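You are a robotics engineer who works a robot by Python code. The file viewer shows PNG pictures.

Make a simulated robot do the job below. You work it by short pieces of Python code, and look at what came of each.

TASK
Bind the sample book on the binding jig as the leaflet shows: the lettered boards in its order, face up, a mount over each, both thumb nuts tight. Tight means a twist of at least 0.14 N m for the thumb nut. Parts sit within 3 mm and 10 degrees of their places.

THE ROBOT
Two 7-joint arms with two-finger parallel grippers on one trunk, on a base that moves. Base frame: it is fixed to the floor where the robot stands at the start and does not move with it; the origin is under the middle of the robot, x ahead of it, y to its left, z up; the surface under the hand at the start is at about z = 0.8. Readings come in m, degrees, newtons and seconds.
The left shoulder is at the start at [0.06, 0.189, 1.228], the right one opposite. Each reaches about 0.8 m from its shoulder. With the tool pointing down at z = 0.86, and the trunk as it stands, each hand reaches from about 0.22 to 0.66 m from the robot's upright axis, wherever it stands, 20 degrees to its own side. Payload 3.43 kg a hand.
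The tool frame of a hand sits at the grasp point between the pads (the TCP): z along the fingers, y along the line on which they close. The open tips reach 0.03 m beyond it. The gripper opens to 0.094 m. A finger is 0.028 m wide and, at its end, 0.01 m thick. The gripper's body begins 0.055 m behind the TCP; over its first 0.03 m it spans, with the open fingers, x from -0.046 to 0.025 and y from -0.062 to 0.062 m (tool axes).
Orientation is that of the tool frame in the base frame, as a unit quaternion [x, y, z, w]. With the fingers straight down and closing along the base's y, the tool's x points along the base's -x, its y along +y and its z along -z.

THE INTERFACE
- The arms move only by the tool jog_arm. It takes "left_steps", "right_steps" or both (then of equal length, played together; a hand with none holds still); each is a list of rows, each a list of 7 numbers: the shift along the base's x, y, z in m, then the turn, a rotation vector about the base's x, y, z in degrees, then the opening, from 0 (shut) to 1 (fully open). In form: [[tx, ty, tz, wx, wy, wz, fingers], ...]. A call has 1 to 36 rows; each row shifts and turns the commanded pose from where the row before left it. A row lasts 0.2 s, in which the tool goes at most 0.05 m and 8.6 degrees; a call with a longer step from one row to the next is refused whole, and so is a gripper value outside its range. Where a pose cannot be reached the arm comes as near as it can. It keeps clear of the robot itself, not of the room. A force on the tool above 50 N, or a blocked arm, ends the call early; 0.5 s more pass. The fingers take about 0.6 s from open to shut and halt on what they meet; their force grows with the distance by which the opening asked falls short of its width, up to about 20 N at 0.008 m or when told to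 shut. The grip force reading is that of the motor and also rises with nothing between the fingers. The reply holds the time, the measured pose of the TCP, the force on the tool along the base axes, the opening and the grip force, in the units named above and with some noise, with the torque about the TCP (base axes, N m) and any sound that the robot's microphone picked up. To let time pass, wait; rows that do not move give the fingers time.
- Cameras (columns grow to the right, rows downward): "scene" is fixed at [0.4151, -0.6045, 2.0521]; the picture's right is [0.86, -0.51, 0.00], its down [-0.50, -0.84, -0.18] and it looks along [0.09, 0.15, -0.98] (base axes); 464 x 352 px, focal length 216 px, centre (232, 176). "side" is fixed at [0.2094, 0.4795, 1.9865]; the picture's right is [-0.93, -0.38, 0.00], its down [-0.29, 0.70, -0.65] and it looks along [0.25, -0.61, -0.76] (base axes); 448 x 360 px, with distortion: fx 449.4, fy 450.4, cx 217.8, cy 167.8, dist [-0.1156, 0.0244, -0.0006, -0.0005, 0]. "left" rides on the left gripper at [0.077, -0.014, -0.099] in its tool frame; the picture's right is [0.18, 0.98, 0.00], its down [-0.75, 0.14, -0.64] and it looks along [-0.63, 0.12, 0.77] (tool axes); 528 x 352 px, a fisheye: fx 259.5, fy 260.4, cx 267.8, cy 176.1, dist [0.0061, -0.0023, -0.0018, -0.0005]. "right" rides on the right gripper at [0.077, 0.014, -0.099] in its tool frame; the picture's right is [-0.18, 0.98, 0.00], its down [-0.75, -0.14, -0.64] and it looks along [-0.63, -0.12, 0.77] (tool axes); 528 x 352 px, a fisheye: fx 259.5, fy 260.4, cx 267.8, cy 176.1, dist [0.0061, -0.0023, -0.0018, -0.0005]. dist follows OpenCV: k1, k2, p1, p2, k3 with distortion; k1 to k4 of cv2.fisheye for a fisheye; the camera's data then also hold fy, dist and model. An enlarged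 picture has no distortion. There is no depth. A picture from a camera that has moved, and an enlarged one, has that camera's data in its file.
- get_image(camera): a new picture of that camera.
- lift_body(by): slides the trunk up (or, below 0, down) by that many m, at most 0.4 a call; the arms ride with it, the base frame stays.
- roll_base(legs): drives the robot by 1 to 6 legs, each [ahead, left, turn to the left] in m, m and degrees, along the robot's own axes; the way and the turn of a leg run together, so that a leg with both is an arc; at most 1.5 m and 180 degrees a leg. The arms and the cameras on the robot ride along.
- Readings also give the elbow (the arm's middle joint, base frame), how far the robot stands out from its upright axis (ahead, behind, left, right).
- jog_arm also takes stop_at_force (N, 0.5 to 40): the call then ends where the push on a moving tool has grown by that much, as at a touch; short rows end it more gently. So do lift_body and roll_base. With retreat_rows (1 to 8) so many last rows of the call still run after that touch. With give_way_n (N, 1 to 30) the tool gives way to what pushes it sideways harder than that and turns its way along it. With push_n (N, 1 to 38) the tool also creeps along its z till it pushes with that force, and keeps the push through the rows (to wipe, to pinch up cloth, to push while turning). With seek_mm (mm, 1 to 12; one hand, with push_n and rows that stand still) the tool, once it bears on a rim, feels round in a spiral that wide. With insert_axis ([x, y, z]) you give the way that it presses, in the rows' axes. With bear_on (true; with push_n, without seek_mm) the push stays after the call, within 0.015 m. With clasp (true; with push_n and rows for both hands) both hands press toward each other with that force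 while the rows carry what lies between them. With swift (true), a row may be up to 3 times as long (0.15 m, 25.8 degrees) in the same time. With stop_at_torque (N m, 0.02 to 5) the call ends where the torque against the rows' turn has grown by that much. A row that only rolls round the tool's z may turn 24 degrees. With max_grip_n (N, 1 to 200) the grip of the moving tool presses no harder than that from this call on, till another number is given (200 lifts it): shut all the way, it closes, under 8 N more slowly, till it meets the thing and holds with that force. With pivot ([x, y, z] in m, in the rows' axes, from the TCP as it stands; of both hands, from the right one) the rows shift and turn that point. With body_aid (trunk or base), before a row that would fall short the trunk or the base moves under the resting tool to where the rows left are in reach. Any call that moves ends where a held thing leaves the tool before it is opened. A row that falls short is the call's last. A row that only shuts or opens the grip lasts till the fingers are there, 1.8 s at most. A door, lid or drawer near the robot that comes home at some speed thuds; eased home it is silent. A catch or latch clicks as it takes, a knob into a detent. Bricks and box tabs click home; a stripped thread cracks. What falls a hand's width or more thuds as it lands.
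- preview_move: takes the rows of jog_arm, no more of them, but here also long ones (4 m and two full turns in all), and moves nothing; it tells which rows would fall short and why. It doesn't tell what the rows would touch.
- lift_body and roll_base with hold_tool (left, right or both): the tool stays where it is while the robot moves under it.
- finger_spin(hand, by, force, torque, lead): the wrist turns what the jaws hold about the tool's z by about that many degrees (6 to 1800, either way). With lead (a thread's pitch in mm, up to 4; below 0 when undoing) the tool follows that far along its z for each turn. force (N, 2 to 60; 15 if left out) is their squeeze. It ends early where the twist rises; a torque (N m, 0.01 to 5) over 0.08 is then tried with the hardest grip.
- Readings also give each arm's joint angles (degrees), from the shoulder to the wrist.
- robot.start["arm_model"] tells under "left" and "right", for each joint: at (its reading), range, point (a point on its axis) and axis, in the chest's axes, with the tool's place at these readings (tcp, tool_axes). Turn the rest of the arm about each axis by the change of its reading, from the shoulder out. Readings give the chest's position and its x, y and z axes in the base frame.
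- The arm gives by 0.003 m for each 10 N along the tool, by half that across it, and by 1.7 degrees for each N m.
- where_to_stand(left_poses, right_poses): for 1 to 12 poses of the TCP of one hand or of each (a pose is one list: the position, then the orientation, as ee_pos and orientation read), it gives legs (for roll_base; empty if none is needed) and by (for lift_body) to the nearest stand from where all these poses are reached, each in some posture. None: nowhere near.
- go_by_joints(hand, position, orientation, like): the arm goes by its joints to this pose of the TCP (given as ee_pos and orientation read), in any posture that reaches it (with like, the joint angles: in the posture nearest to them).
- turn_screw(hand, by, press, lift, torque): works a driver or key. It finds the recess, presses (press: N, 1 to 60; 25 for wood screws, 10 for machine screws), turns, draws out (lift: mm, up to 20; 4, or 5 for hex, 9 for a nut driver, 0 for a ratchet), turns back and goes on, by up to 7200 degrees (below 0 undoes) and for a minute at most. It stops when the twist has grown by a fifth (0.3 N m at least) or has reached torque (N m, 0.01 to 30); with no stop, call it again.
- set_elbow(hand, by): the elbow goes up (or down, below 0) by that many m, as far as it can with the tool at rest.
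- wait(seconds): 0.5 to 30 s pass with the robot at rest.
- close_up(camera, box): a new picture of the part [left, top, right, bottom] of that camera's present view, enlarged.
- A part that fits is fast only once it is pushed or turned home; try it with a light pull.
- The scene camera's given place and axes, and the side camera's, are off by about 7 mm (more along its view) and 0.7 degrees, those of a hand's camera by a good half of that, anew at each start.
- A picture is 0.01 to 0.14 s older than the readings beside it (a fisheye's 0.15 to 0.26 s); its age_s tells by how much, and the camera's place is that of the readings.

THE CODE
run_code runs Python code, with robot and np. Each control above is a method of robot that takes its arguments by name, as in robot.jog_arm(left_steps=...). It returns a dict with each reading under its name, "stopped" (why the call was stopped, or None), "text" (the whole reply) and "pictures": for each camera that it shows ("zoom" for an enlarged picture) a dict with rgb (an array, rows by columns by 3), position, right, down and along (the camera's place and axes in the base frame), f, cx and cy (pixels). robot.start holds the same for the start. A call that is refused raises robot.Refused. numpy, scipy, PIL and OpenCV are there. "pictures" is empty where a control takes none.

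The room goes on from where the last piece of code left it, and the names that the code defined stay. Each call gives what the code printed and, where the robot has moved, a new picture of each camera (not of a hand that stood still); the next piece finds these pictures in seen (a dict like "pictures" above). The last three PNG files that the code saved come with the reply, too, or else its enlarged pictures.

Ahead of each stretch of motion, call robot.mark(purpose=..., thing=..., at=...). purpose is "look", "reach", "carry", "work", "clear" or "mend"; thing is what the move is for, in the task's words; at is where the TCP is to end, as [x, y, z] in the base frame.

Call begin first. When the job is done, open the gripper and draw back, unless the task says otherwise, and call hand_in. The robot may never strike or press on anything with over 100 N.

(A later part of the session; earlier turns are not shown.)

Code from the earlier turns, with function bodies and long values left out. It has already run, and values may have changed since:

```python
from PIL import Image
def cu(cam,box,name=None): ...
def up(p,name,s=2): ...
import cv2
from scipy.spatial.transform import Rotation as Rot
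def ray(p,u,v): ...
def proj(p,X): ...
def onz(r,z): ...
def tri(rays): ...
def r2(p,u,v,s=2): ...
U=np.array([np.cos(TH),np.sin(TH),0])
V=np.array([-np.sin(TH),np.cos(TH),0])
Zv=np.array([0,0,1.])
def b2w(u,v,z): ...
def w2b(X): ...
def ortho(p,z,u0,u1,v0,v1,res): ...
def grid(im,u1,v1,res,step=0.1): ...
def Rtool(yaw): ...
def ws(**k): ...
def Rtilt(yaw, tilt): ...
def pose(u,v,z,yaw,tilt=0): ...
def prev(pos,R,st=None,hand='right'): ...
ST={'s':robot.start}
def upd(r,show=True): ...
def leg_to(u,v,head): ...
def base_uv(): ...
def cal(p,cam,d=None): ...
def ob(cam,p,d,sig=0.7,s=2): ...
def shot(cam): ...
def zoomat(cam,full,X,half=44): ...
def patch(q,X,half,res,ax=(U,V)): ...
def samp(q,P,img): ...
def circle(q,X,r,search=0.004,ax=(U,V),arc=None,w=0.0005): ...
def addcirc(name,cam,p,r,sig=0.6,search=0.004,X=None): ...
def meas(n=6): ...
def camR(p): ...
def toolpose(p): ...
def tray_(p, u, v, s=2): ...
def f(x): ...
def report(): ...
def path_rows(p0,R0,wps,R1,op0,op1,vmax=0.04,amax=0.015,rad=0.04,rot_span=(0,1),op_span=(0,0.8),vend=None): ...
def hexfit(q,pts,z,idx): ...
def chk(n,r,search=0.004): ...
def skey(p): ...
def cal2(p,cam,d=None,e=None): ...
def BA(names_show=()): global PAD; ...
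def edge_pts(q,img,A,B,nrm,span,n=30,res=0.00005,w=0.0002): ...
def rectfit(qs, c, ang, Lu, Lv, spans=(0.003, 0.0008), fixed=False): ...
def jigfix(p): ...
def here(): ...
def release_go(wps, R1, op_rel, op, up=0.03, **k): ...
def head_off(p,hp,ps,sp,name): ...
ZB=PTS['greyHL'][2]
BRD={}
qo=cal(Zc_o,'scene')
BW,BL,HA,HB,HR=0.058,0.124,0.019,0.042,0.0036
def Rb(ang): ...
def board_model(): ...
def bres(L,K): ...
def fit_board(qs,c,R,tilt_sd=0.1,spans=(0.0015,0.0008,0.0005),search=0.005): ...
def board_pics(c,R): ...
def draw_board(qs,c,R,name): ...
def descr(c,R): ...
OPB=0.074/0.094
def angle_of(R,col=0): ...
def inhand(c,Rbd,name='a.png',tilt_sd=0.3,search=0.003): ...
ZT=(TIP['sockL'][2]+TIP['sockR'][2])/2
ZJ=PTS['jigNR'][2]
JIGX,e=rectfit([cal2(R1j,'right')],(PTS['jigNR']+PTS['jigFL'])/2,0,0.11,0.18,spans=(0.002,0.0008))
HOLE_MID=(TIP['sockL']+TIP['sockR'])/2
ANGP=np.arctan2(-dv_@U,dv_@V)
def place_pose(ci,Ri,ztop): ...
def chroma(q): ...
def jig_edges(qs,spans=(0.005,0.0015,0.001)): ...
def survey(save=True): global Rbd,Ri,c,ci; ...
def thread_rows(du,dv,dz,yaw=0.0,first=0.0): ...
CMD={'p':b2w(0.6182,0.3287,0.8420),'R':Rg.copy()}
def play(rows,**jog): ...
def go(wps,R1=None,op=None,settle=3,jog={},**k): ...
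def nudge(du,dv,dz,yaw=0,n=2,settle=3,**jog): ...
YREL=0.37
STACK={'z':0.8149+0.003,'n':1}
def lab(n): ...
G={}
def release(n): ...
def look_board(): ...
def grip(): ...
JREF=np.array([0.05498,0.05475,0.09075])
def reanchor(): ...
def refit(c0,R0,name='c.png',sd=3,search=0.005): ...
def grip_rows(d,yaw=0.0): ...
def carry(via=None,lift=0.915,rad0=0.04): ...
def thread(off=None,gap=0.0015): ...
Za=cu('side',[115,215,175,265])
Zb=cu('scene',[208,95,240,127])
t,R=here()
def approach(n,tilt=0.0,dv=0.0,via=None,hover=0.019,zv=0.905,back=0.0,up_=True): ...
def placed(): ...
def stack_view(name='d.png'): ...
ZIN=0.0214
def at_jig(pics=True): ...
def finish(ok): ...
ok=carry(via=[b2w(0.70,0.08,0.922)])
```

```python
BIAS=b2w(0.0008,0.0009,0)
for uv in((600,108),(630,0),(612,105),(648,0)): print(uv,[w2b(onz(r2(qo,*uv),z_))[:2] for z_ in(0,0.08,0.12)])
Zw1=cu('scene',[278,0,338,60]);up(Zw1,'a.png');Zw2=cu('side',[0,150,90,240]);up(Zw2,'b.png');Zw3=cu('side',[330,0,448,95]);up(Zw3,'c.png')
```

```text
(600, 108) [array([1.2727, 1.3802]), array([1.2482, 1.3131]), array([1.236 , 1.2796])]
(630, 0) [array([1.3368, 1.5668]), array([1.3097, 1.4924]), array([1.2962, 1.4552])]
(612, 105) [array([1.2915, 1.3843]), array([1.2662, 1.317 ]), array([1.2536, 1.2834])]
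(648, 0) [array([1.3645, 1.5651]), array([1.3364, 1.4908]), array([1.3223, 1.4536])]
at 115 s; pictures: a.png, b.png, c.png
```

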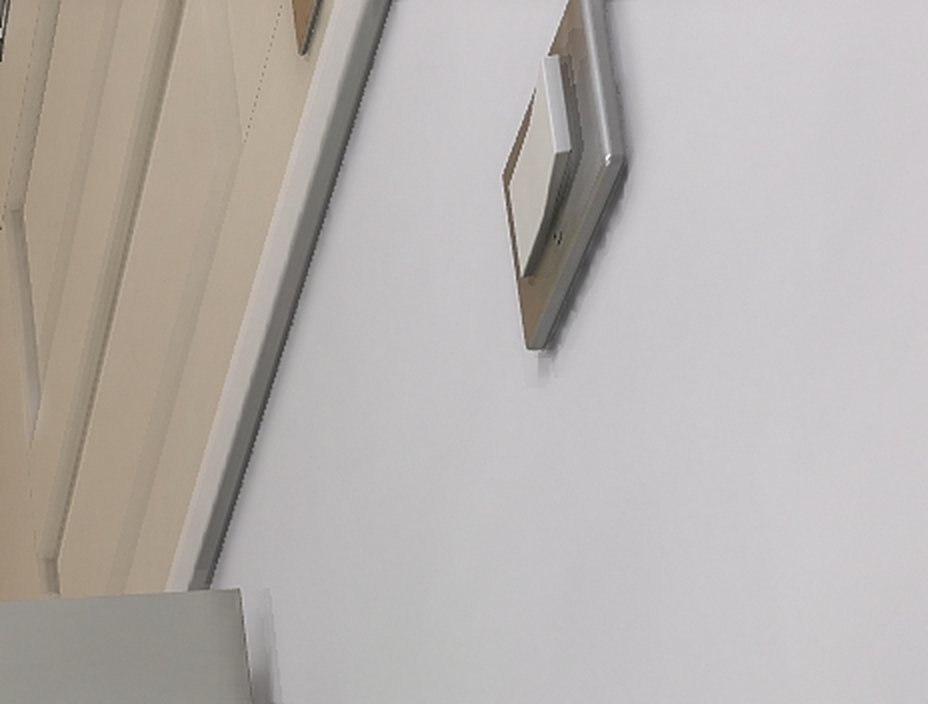

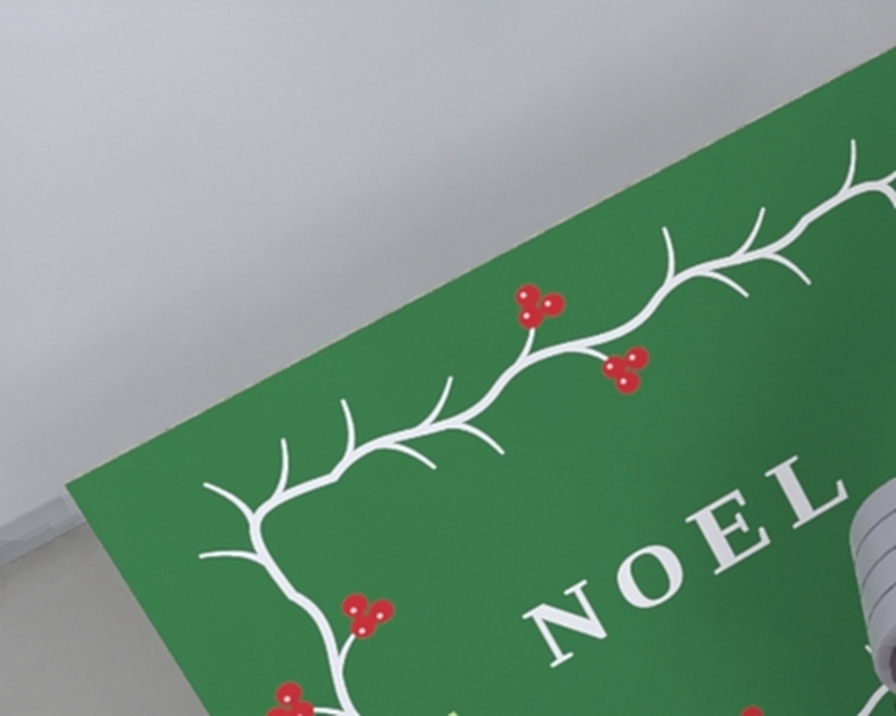

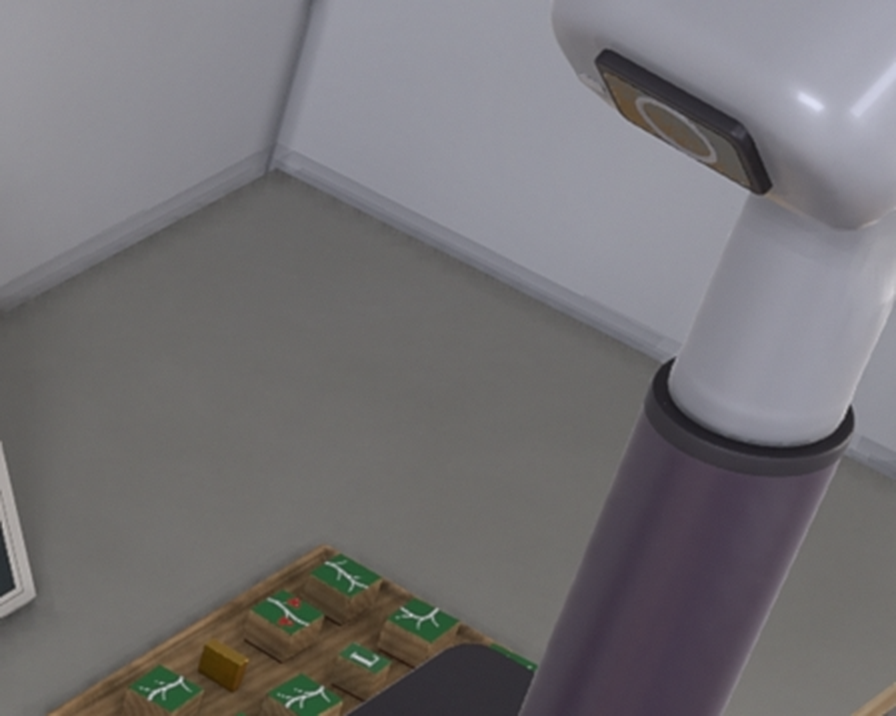

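```python
def carry(via=None,lift=0.915,rad0=0.04,first=True):
    ci,Ri=G['ci'],G['Ri'];Rp=G['Rpick']
    yaw=np.degrees(ANGP)-angle_of(Rp@Ri); Rg=Rot.from_rotvec(Zv*np.radians(yaw)).as_matrix()@Rp
    c=np.r_[HOLE_MID[:2],ZT+0.009]-Rb(ANGP)[:,0]*HA; tgt=c-Rg@ci-BIAS
    robot.mark(purpose='carry',thing=lab(G['n']),at=list(map(float,tgt+Zv*(STACK['z']+0.011-ZT-0.009))))
    via=[b2w(0.67,0.13,0.922)] if via is None else via
    r=go(([np.r_[CMD['p'][:2],lift]] if first else [])+via+[np.r_[tgt[:2],0.922],tgt],Rg,rad=([rad0] if first else [])+[0.08]*len(via)+[0.02],rot_span=(0.15,0.85),vmax=0.036,amax=0.009)
    if r['stopped']: return False
    return at_jig()
x=BRD['red']
for tl in(0,1.5,2.5):
    Rw=Rtilt(-90.8,tl)
    for dz in(0,0.02,0.045):
        tg=b2w(x[0]+0.002,x[1],ZB+dz)-Rw@[0,0,ZIN];print(tl,dz,prev(tg,Rw,ST['s'])['text'][:150])
```

```text
0 0 every row is in reach
0 0.02 every row is in reach
0 0.045 right hand would fall short: row 1 (row 1: joint 6 at its end (1 is at the shoulder); short by 0.007 m and 0.0 degrees; the last pose is in reach with
1.5 0 every row is in reach
1.5 0.02 every row is in reach
1.5 0.045 every row is in reach
2.5 0 every row is in reach
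2.5 0.02 every row is in reach
2.5 0.045 every row is in reach
at 115 s; pictures: scene, side
```

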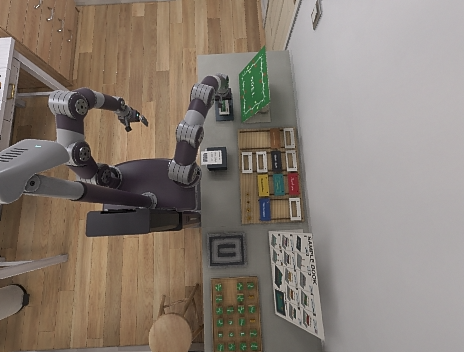

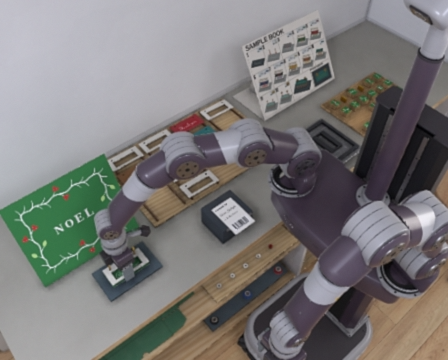

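```python
release('m5');placed();ok=approach('red',tilt=2.0,back=0.02,zv=0.895);print(ok)
Zs_k,Zc_k=stack_view()
up(cu('scene',[270,160,320,205]),'b.png')
```

```text
t 115.8 cmd [0.6167 0.337  0.853 ] cam-cmd [ 0.8 -0.4 -0.1] ee-cmd [1.6 1.3 0.2] rot err [ 0.04 -0.2   0.22] open 0.0738 gf 0.0 F [-0.01, -0.4, 0.22] q [20.8, 59.9, 13.3, 65.9, -0.3, 40.7, -20.4] chest 1.1486
t 120.7 cmd [ 0.9964 -0.1753  0.8585] cam-cmd [ 2.  -1.   2.5] ee-cmd [ 2.2 -1.   2.3] rot err [-0.14 -0.21  0.32] open 0.0738 gf 0.1 F [0.01, -0.61, -0.55] q [94.4, 71.8, 6.0, 48.1, 0.0, 51.9, -93.8] chest 1.1496
on tray uvz [ 0.9933 -0.1744  0.8176] ang -0.36 slope u 0.14 v 0.09 [(28, 28), (23, 23), (14, 14), (22, 30), (24, 30)] d [ -5.8   1.8 -22. ] dyaw -0.20
False
at 121 s; pictures: scene, right, side, a.png, d.png, b.png
```

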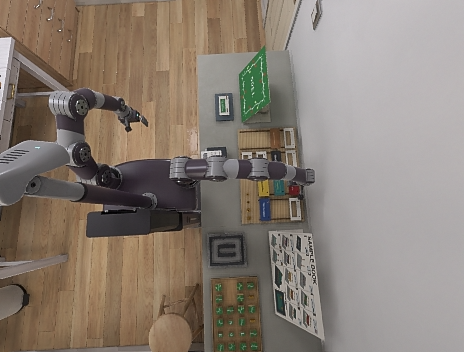

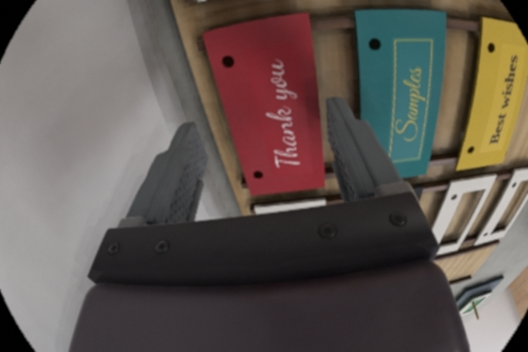

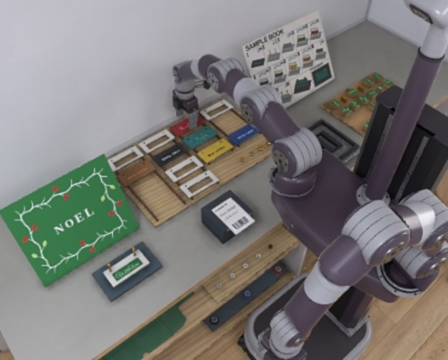

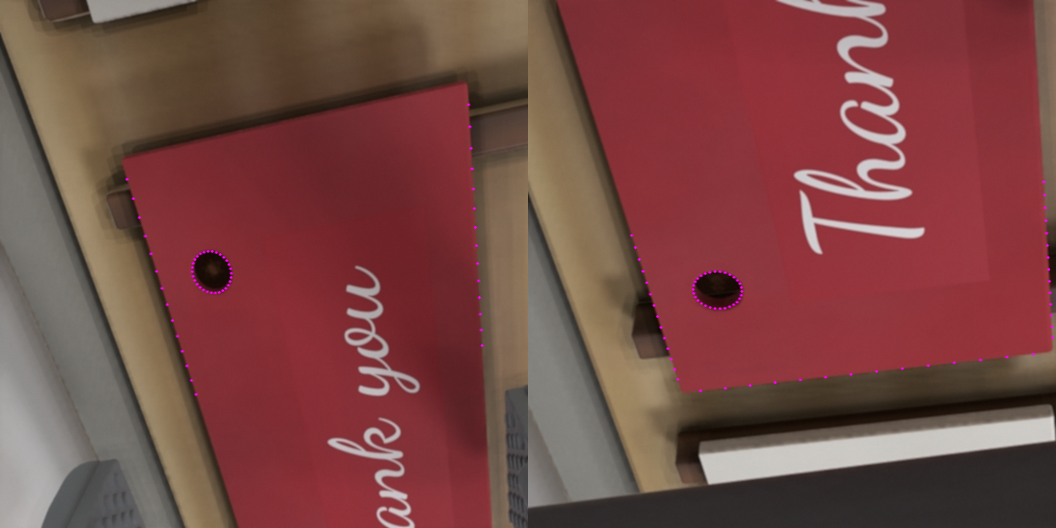

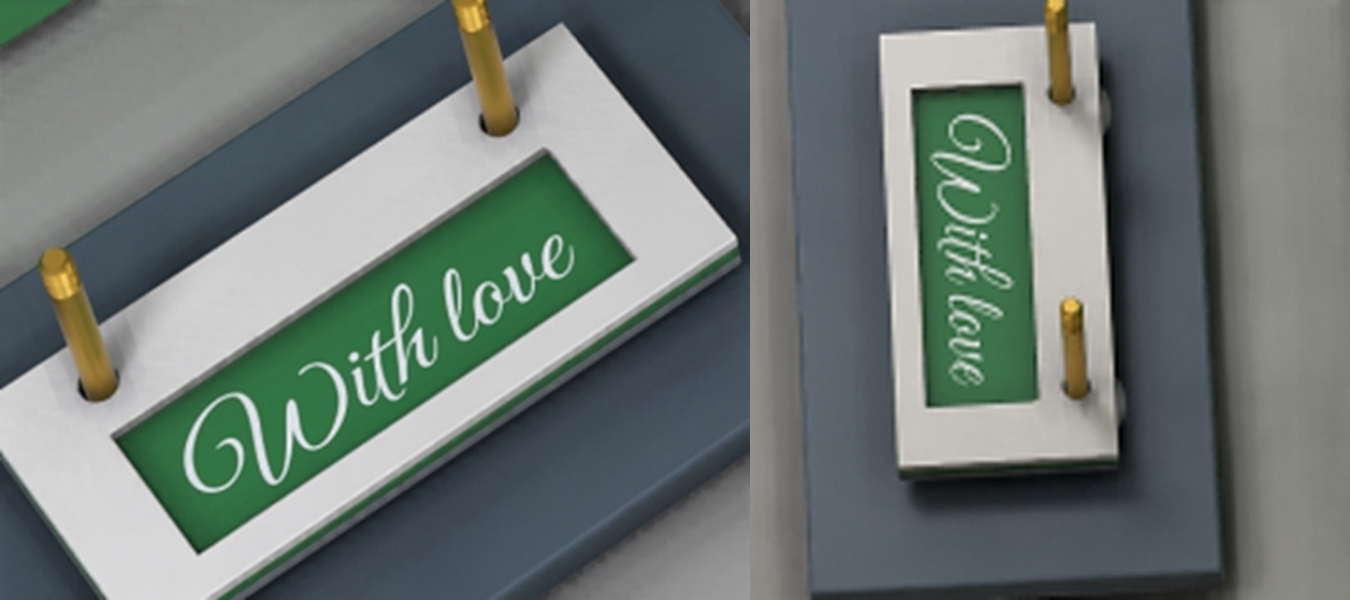

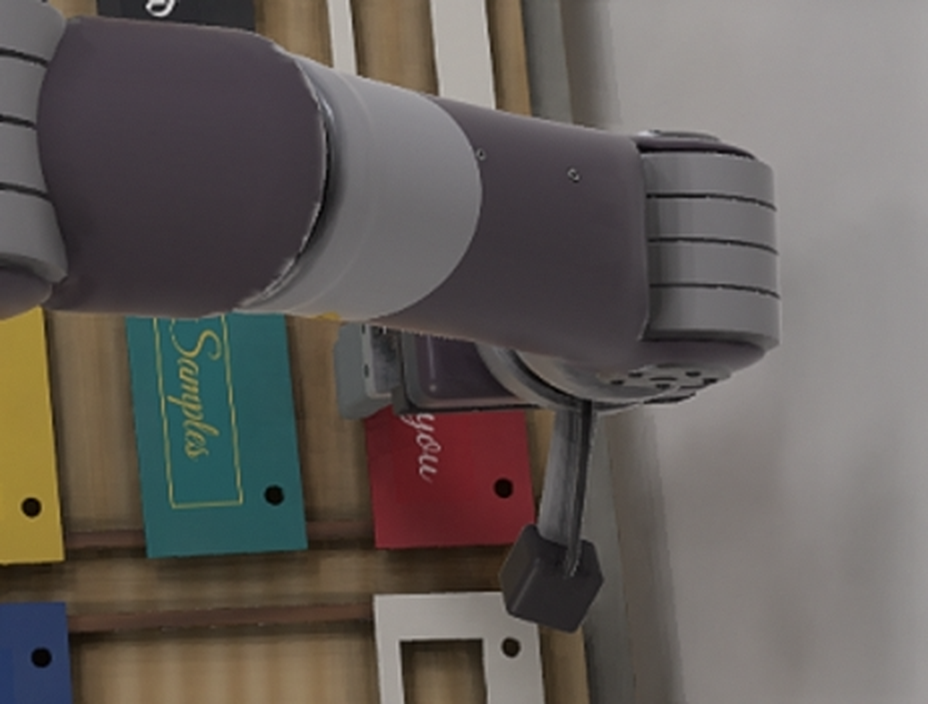

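```python
BRD['black'][0]=0.9085
ok=grip();print(ok)
if ok and G['ci'][2]<0.023:
    ok=carry(via=[b2w(0.93,-0.12,0.915),b2w(0.68,0.12,0.922)],lift=0.885,rad0=0.02);print(ok);print(finish(ok))
```

```text
t 123.2 cmd [ 0.9905 -0.1734  0.8365] cam-cmd [ 0.9 -1.6  2.3] ee-cmd [ 1.  -1.1  2. ] rot err [-0.13  0.25  0.06] open 0.0571 gf 20.4 F [-3.97, 0.3, 5.22] q [94.2, 75.9, 1.6, 52.1, -0.1, 48.6, -93.2] chest 1.1513
board uvz [ 0.992  -0.1762  0.8175] ang -1.23 slope u 2.66 v -0.05 [(28, 28), (27, 28), (7, 14), (16, 30), (24, 30)] 
 in tool [ 1.0963  0.1004 21.2629] rel yaw -0.44 n [0.0384 0.9089]
True
t 128.7 cmd [0.616  0.3287 0.8985] cam-cmd [ 0.9 -1.4  0.2] ee-cmd [ 1.1 -0.3  0.4] rot err [-0.02 -0.51 -0.08] open 0.0571 gf 19.7 F [-0.13, -0.13, -0.22] q [20.3, 52.7, 11.8, 73.8, -3.5, 40.6, -18.1] chest 1.1504
board uvz [0.6178 0.3263 0.8773] ang 0.02 slope u 3.09 v 0.03 [(28, 28), (25, 28), (14, 14), (11, 30), (22, 30)] 
 in tool [ 1.009   0.0494 21.4247] rel yaw -0.45 n [-0.0047  0.5847]
hand off [-0.38 -1.8   9.76] [24, 24, 24] e [-0.7  0.4 -0.3] | fixed off [ 0.2  -1.18  8.28] res 0.48 r 3.09 3.12 yaw -0.09
True
t 130.5 cmd [0.6162 0.3303 0.891 ] cam-cmd [-0.1 -0.4 -0. ] ee-cmd [0.6 0.8 0. ] rot err [ 0.12 -0.52 -0.07] open 0.0571 gf 20.1 F [0.0, 0.3, -0.3] q [20.2, 54.1, 11.8, 72.6, -3.6, 40.4, -17.9] chest 1.1503
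["stopped in row 6 (right hand): the force on the tool changed by as much as was asked; the commanded pose now lies on the row's line, as far along as the tool got"]
board top 0.8695 above its place 42.6
False
at 130 s; pictures: scene, right, side, a.png, c.png, d.png
```

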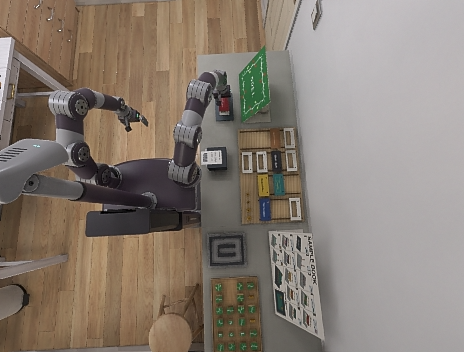

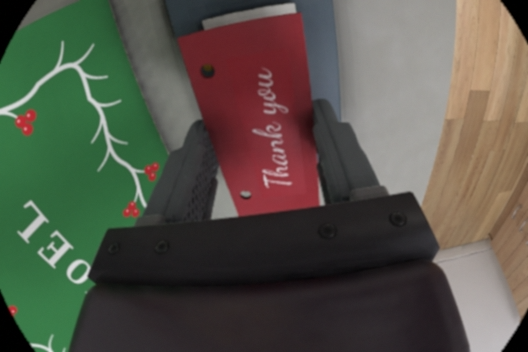

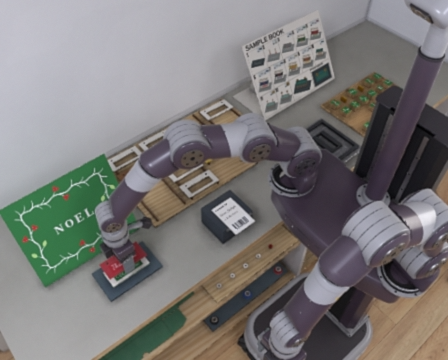

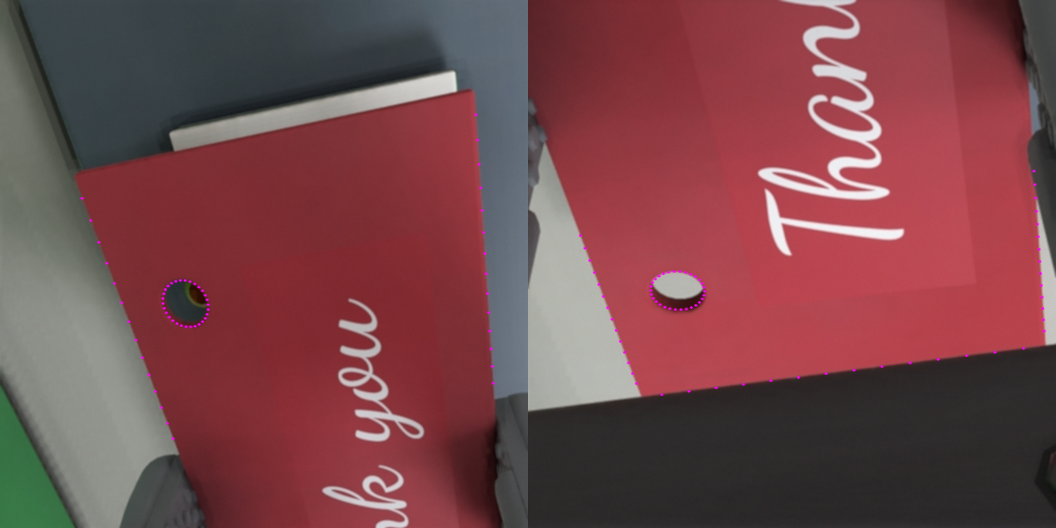

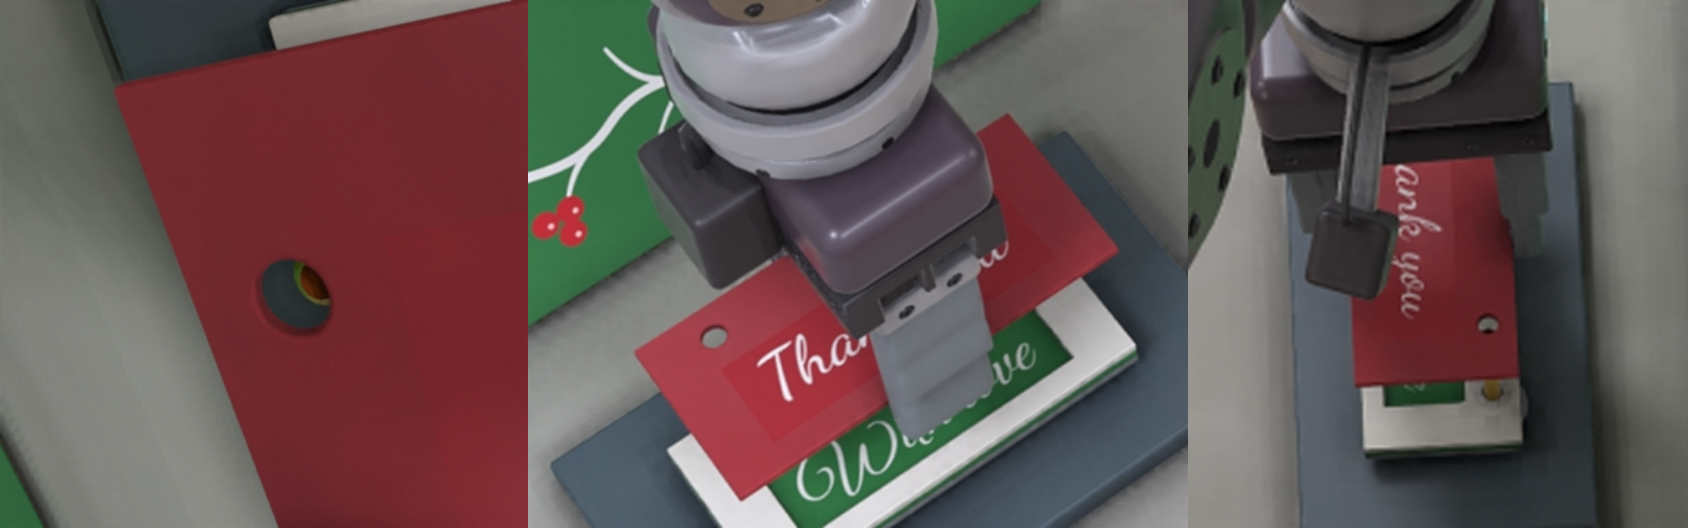

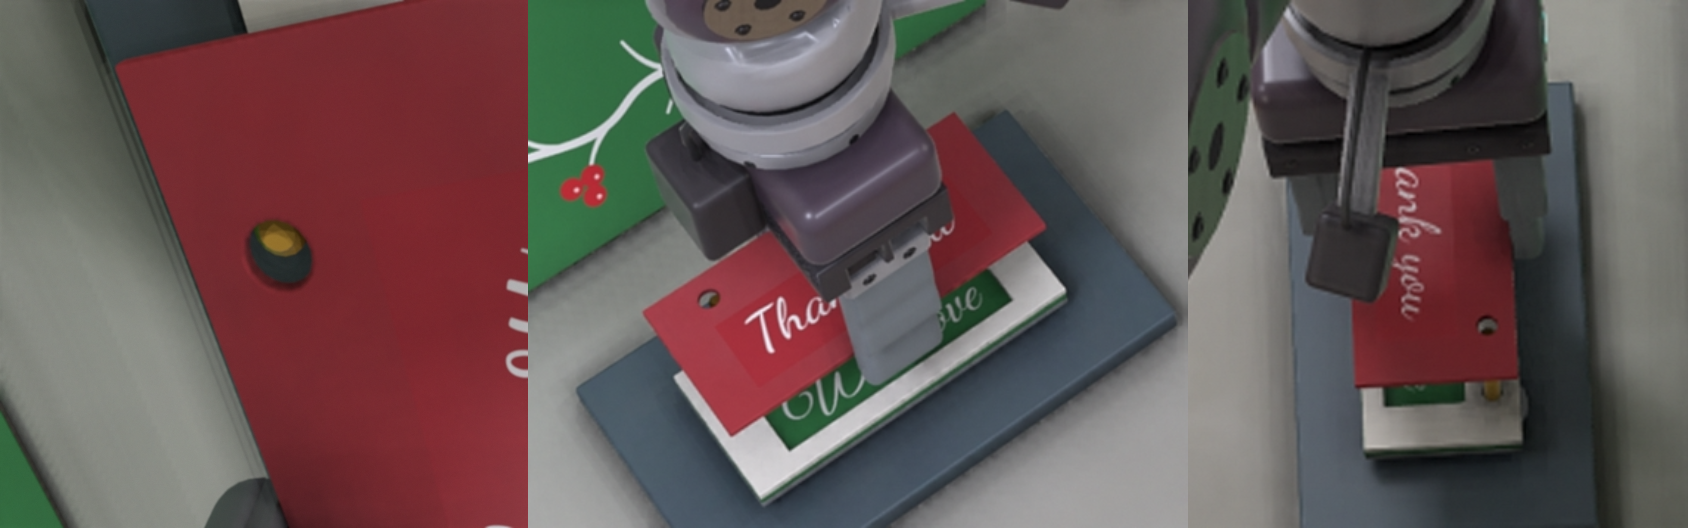

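```python
ST['s']=robot.wait(seconds=0.5);print(ST['s']['right_mean force'],ST['s']['right_opening'])
t,R=here();c0=t+R@G['ci'];R0=R@G['Ri']
for sl in(0,4,8):
    Rq=Rot.from_rotvec(-V*np.radians(sl)).as_matrix()@R0
    qs=[cal2(p,'right') for p in board_pics(c0,Rq)];c,Rbd,good=fit_board(qs,c0+Zv*0.0005*sl,Rq,tilt_sd=3,search=0.003,spans=(0.002,0.0012,0.0008,0.0005));print(descr(c,Rbd),good,R.T@(c-t)*1000)
draw_board(qs,c,Rbd,'a.png')
Zs_b=cu('side',[95,232,150,276]);up(Zs_b,'b.png');Rh=zoomat('right',shot('right'),c+Rbd@[HA,HB,0]);up(Rh,'c.png')
```

```text
[-0.14, -0.09, 0.71] 0.0571
uvz [0.617  0.329  0.8697] ang 0.07 slope u 3.01 v -0.01 [(17, 28), (26, 28), (14, 14), (13, 30), (27, 30)] [ 1.0995  0.0407 21.1866]
uvz [0.617  0.329  0.8697] ang 0.08 slope u 3.00 v -0.00 [(17, 28), (26, 28), (14, 14), (10, 30), (28, 30)] [ 1.1062  0.0449 21.1947]
uvz [0.617  0.329  0.8697] ang 0.07 slope u 3.02 v -0.00 [(17, 28), (26, 28), (14, 14), (13, 30), (28, 30)] [ 1.0928  0.0438 21.2003]
at 131 s; pictures: scene, side, a.png, b.png, c.png
```

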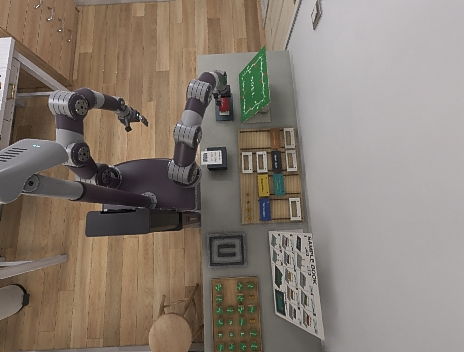

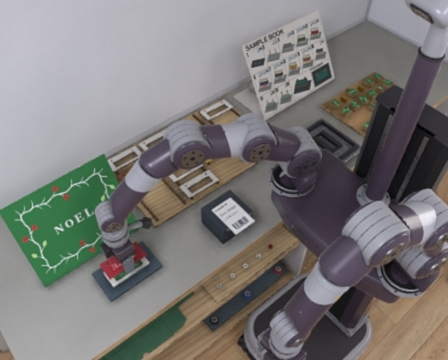

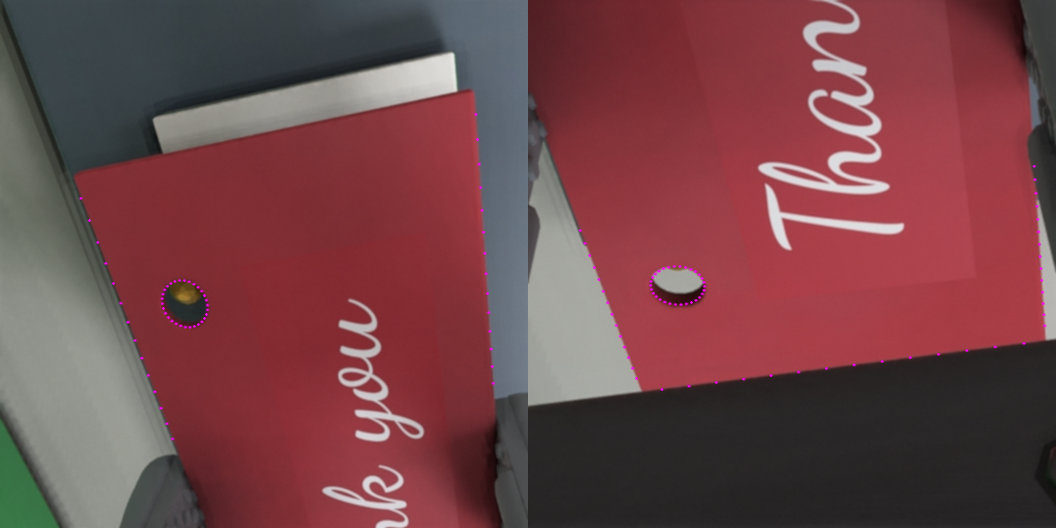

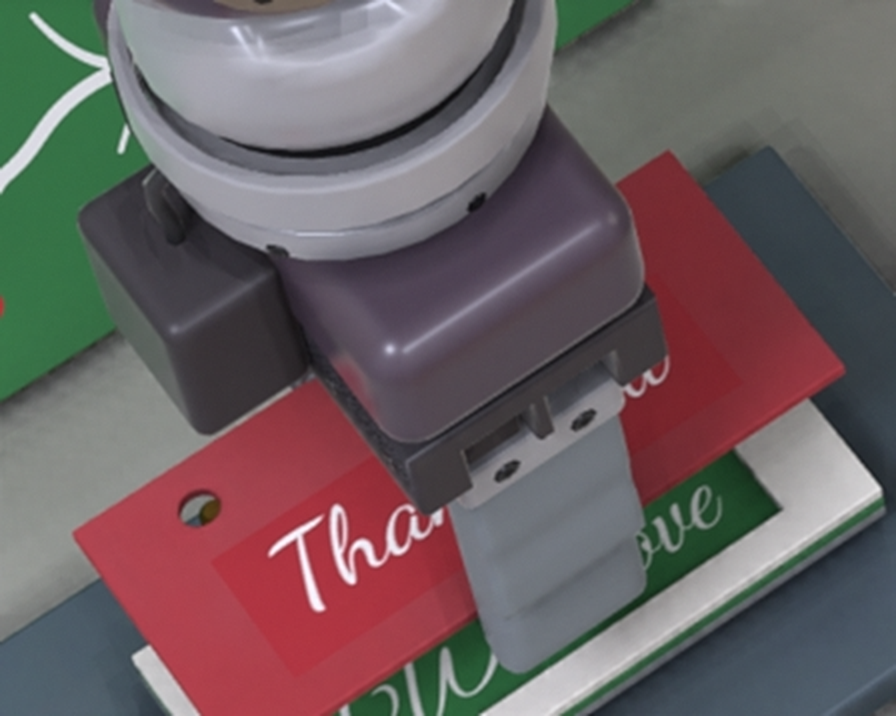

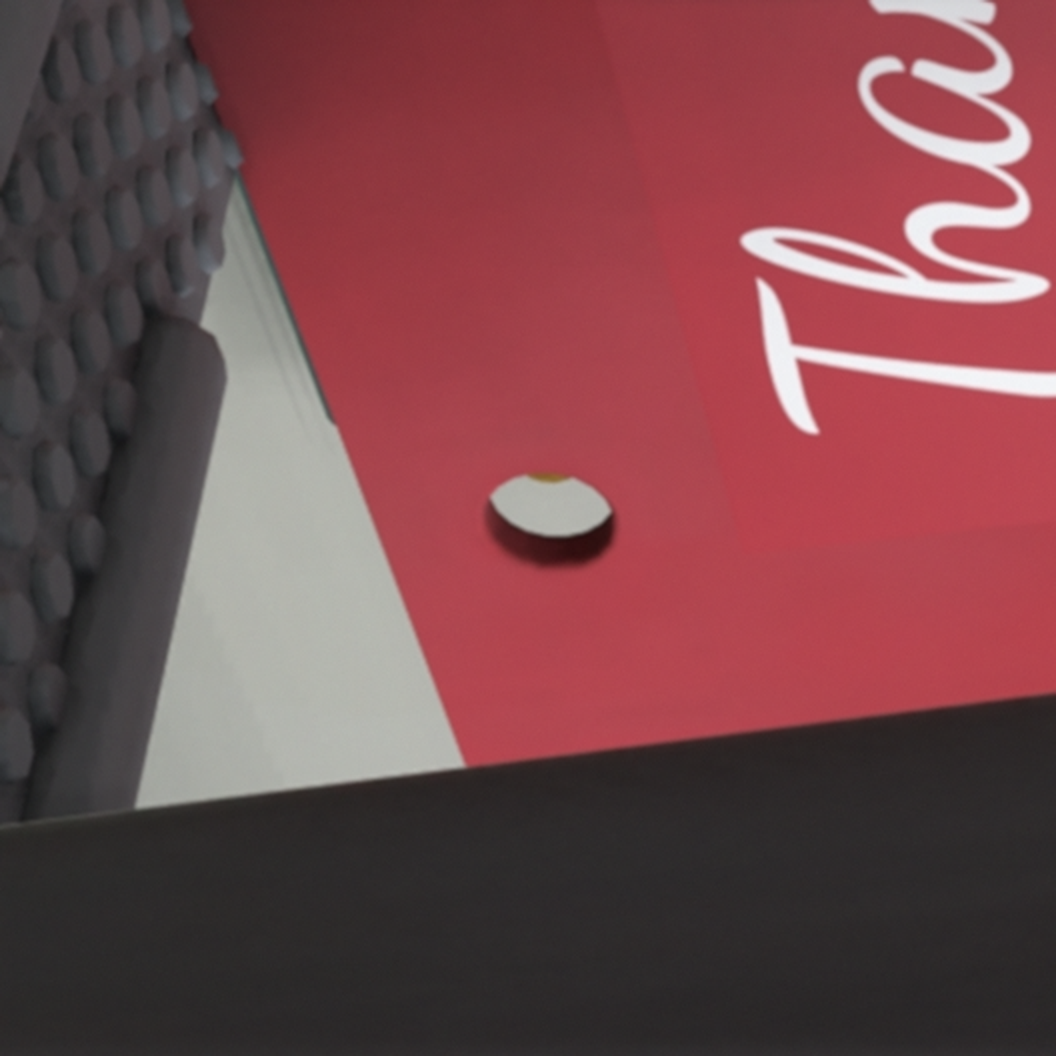

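```python
BIAS=b2w(0.0003,0.0006,0)
G.update(ci=R.T@(c-t),Ri=R.T@Rbd,ztop=(c+Rbd[:,0]*HA)[2],yaw=0.0)
G['low']=(c+Rbd[:,0]*HA-(t+R@[0,0,0.03]))[2]+0.029*abs(R[2,1])+0.014*abs(R[2,0])
def thread(off=None,gap=0.0015,F=6):
    off=G['off'] if off is None else off
    dz=(STACK['z']+gap-(G['ztop']-G['low']))*1000
    first=-max(0,min(off[2]-5.0,3.0))
    r=play(thread_rows(-off[0],-off[1],dz,yaw=-G['yaw'] if abs(G['yaw'])>0.25 else 0.0,first=first),stop_at_force=F)
    t,R=here();zt=(t+R@G['ci'])[2];print('board top %.4f'%zt,'above its place %.1f'%((zt-STACK['z']-0.003)*1000))
    Zs_b=cu('side',[90,228,160,290]);Zc_b=cu('scene',[208,88,240,120]);Rh=cu('right',[160,30,260,130]);f=lambda p:cv2.resize(p['rgb'],(int(p['rgb'].shape[1]*528/p['rgb'].shape[0]),528))
    Image.fromarray(np.hstack([f(Rh),f(Zs_b),f(Zc_b)[:,100:600]])).save('d.png')
    return zt<STACK['z']+0.016
print(thread(np.array([0.1,1.1,2.4])))
```

```text
t 132.6 cmd [0.6161 0.3292 0.8899] cam-cmd [1.5 0.3 0.3] ee-cmd [ 1.5  2.2 -0.3] rot err [ 0.06 -0.59 -0.02] open 0.0571 gf 19.8 F [-0.3, 0.3, -0.5] q [20.3, 54.0, 12.0, 72.8, -3.7, 40.0, -17.9] chest 1.1503
["stopped in row 5 (right hand): the force on the tool changed by as much as was asked; the commanded pose now lies on the row's line, as far along as the tool got"]
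board top 0.8690 above its place 42.1
False
at 133 s; pictures: scene, side, d.png
```

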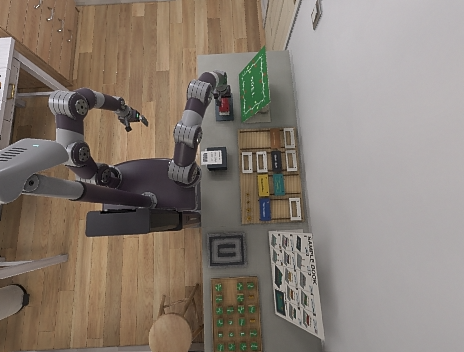

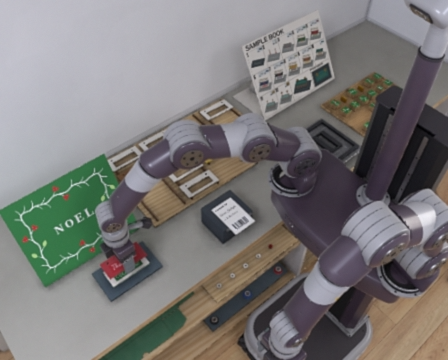

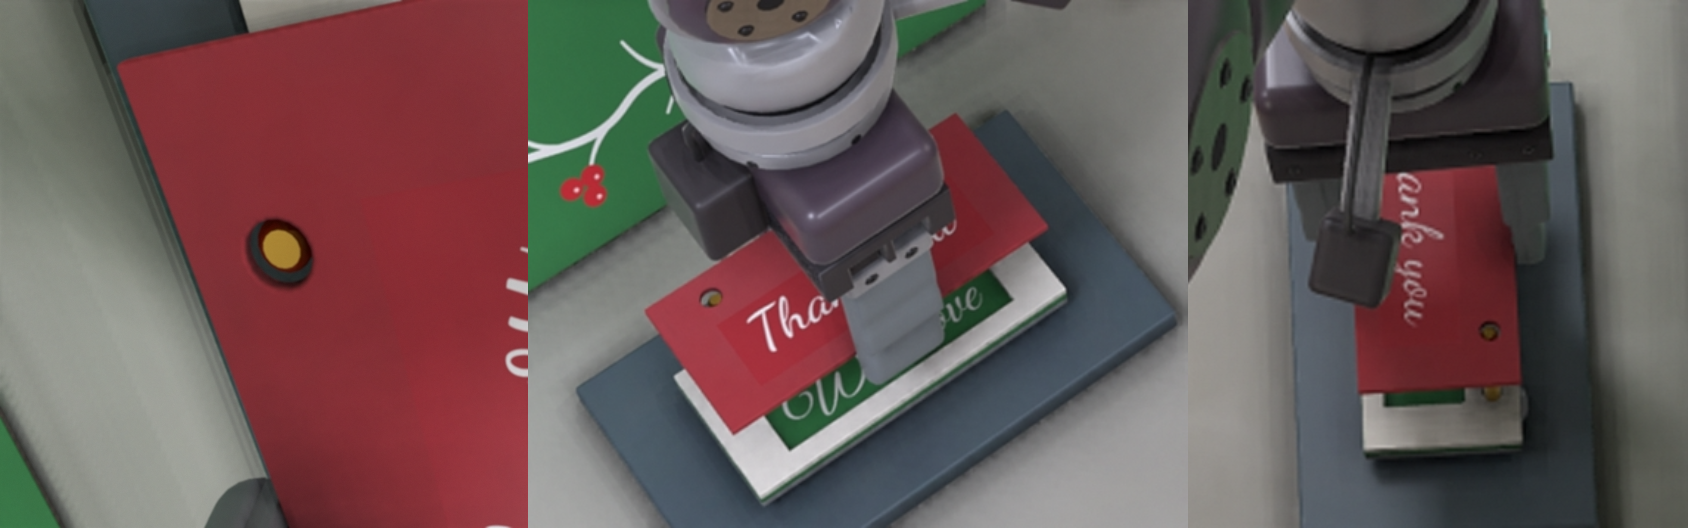

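```python
ST['s']=robot.wait(seconds=0.5);print(ST['s']['right_mean force'],ST['s']['right_ft_torque'])
t,R=here();c,Rbd,ci,Ri=inhand(t+R@G['ci'],R@G['Ri'],tilt_sd=2,search=0.001)
HLw=c+Rbd@[HA,HB,0];HRw=c+Rbd@[HA,-HB,0];full=shot('right')
pL=zoomat('right',full,HLw);pR=zoomat('right',full,HRw);sL=zoomat('side',shot('side'),HLw,half=12);cR=zoomat('scene',shot('scene'),HRw,half=10)
ims=[patch(q,X,0.008,0.00005) for q,X in((cal2(pL,'right'),HLw),(cal(sL,'side'),HLw),(cal2(pR,'right'),HRw),(cal(cR,'scene'),HRw))]
for im in ims: im[160,::3]=255;im[::3,160]=255
Image.fromarray(np.hstack(ims)).save('b.png');print(w2b(HLw),w2b(HRw))
for q in(cal2(pL,'right'),cal(sL,'side')): d=w2b(HLw-q['position']);print('slope',d[:2]/-d[2])
for q in(cal2(pR,'right'),cal(cR,'scene')): d=w2b(HRw-q['position']);print('slope',d[:2]/-d[2])
```

```text
[-0.02, -0.13, 0.14] [0.02, -0.02, -0.01]
board uvz [0.6169 0.3287 0.8675] ang 0.04 slope u 3.17 v 0.34 [(18, 28), (15, 28), (14, 14), (2, 30), (29, 30)] 
 in tool [ 1.0808 -0.0851 21.4474] rel yaw -0.51 n [0.0565 0.566 ]
[0.6358 0.3707 0.8688] [0.6359 0.2867 0.8683]
slope [0.3362 0.9724]
slope [ 0.6067 -0.1416]
slope [0.3355 0.2672]
slope [-0.0093  0.528 ]
at 133 s; pictures: scene, side, a.png, b.png
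```

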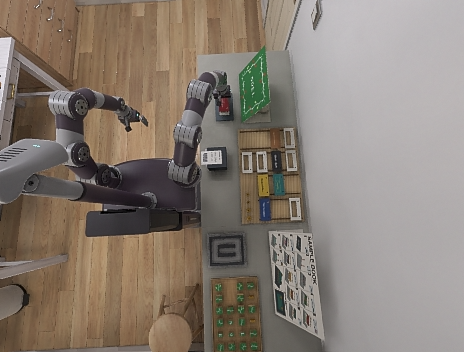

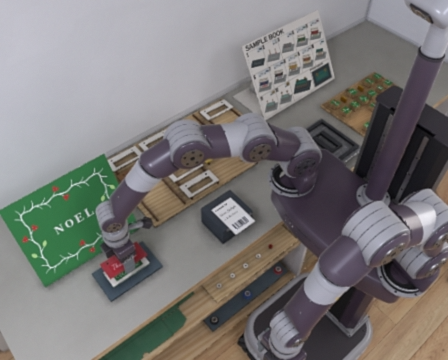

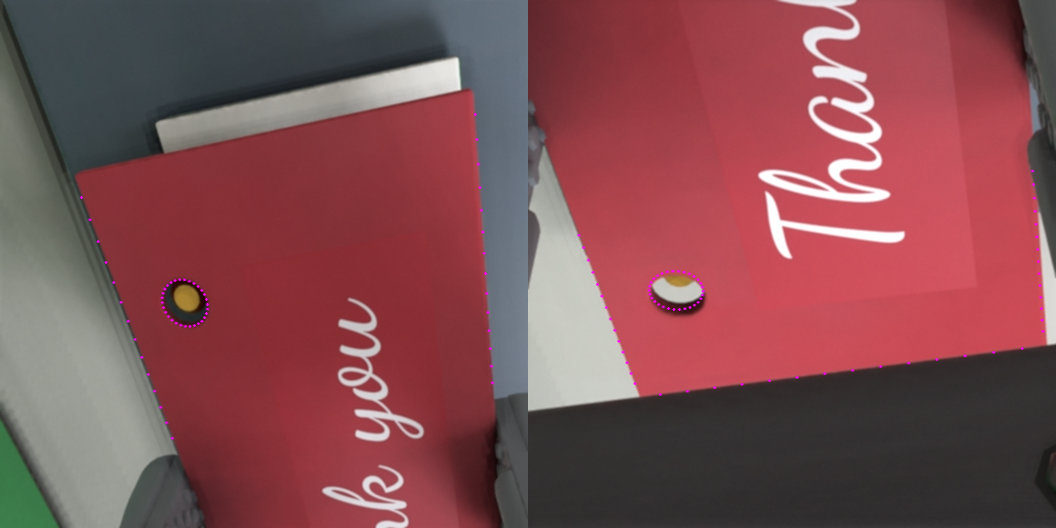

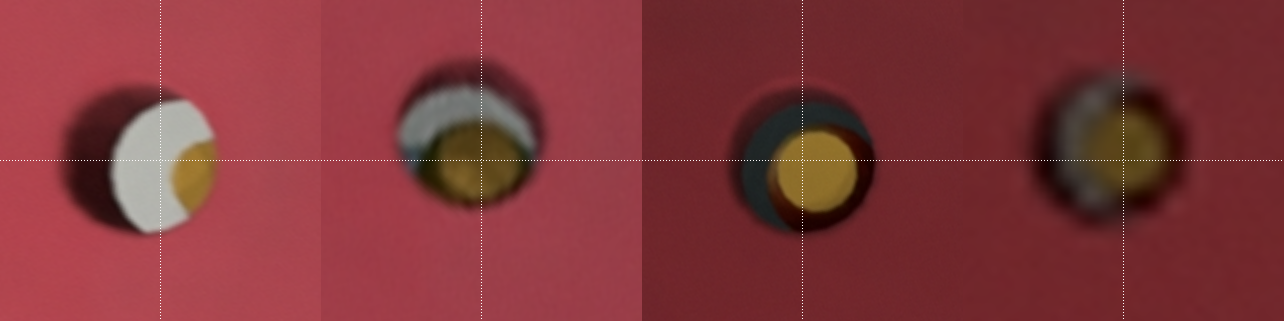

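```python
G.update(ztop=(HLw[2]+HRw[2])/2+0.0008,yaw=0.0)
G['low']=G['ztop']-(t+R@[0,0,0.03])[2]+0.029*abs(R[2,1])+0.014*abs(R[2,0])
print(thread(np.array([0.0,0.9,1.0])))
```

```text
t 135.8 cmd [0.6161 0.3283 0.8577] cam-cmd [ 0.2 -0.8 -2. ] ee-cmd [-0.5  0.  -0.7] rot err [ 0.14 -0.59 -0.03] open 0.0571 gf 20.0 F [-0.01, -0.38, -0.5] q [20.2, 57.8, 13.2, 70.9, -3.9, 36.9, -17.5] chest 1.1504
board top 0.8346 above its place 7.7
True
at 136 s; pictures: scene, right, side, d.png
```

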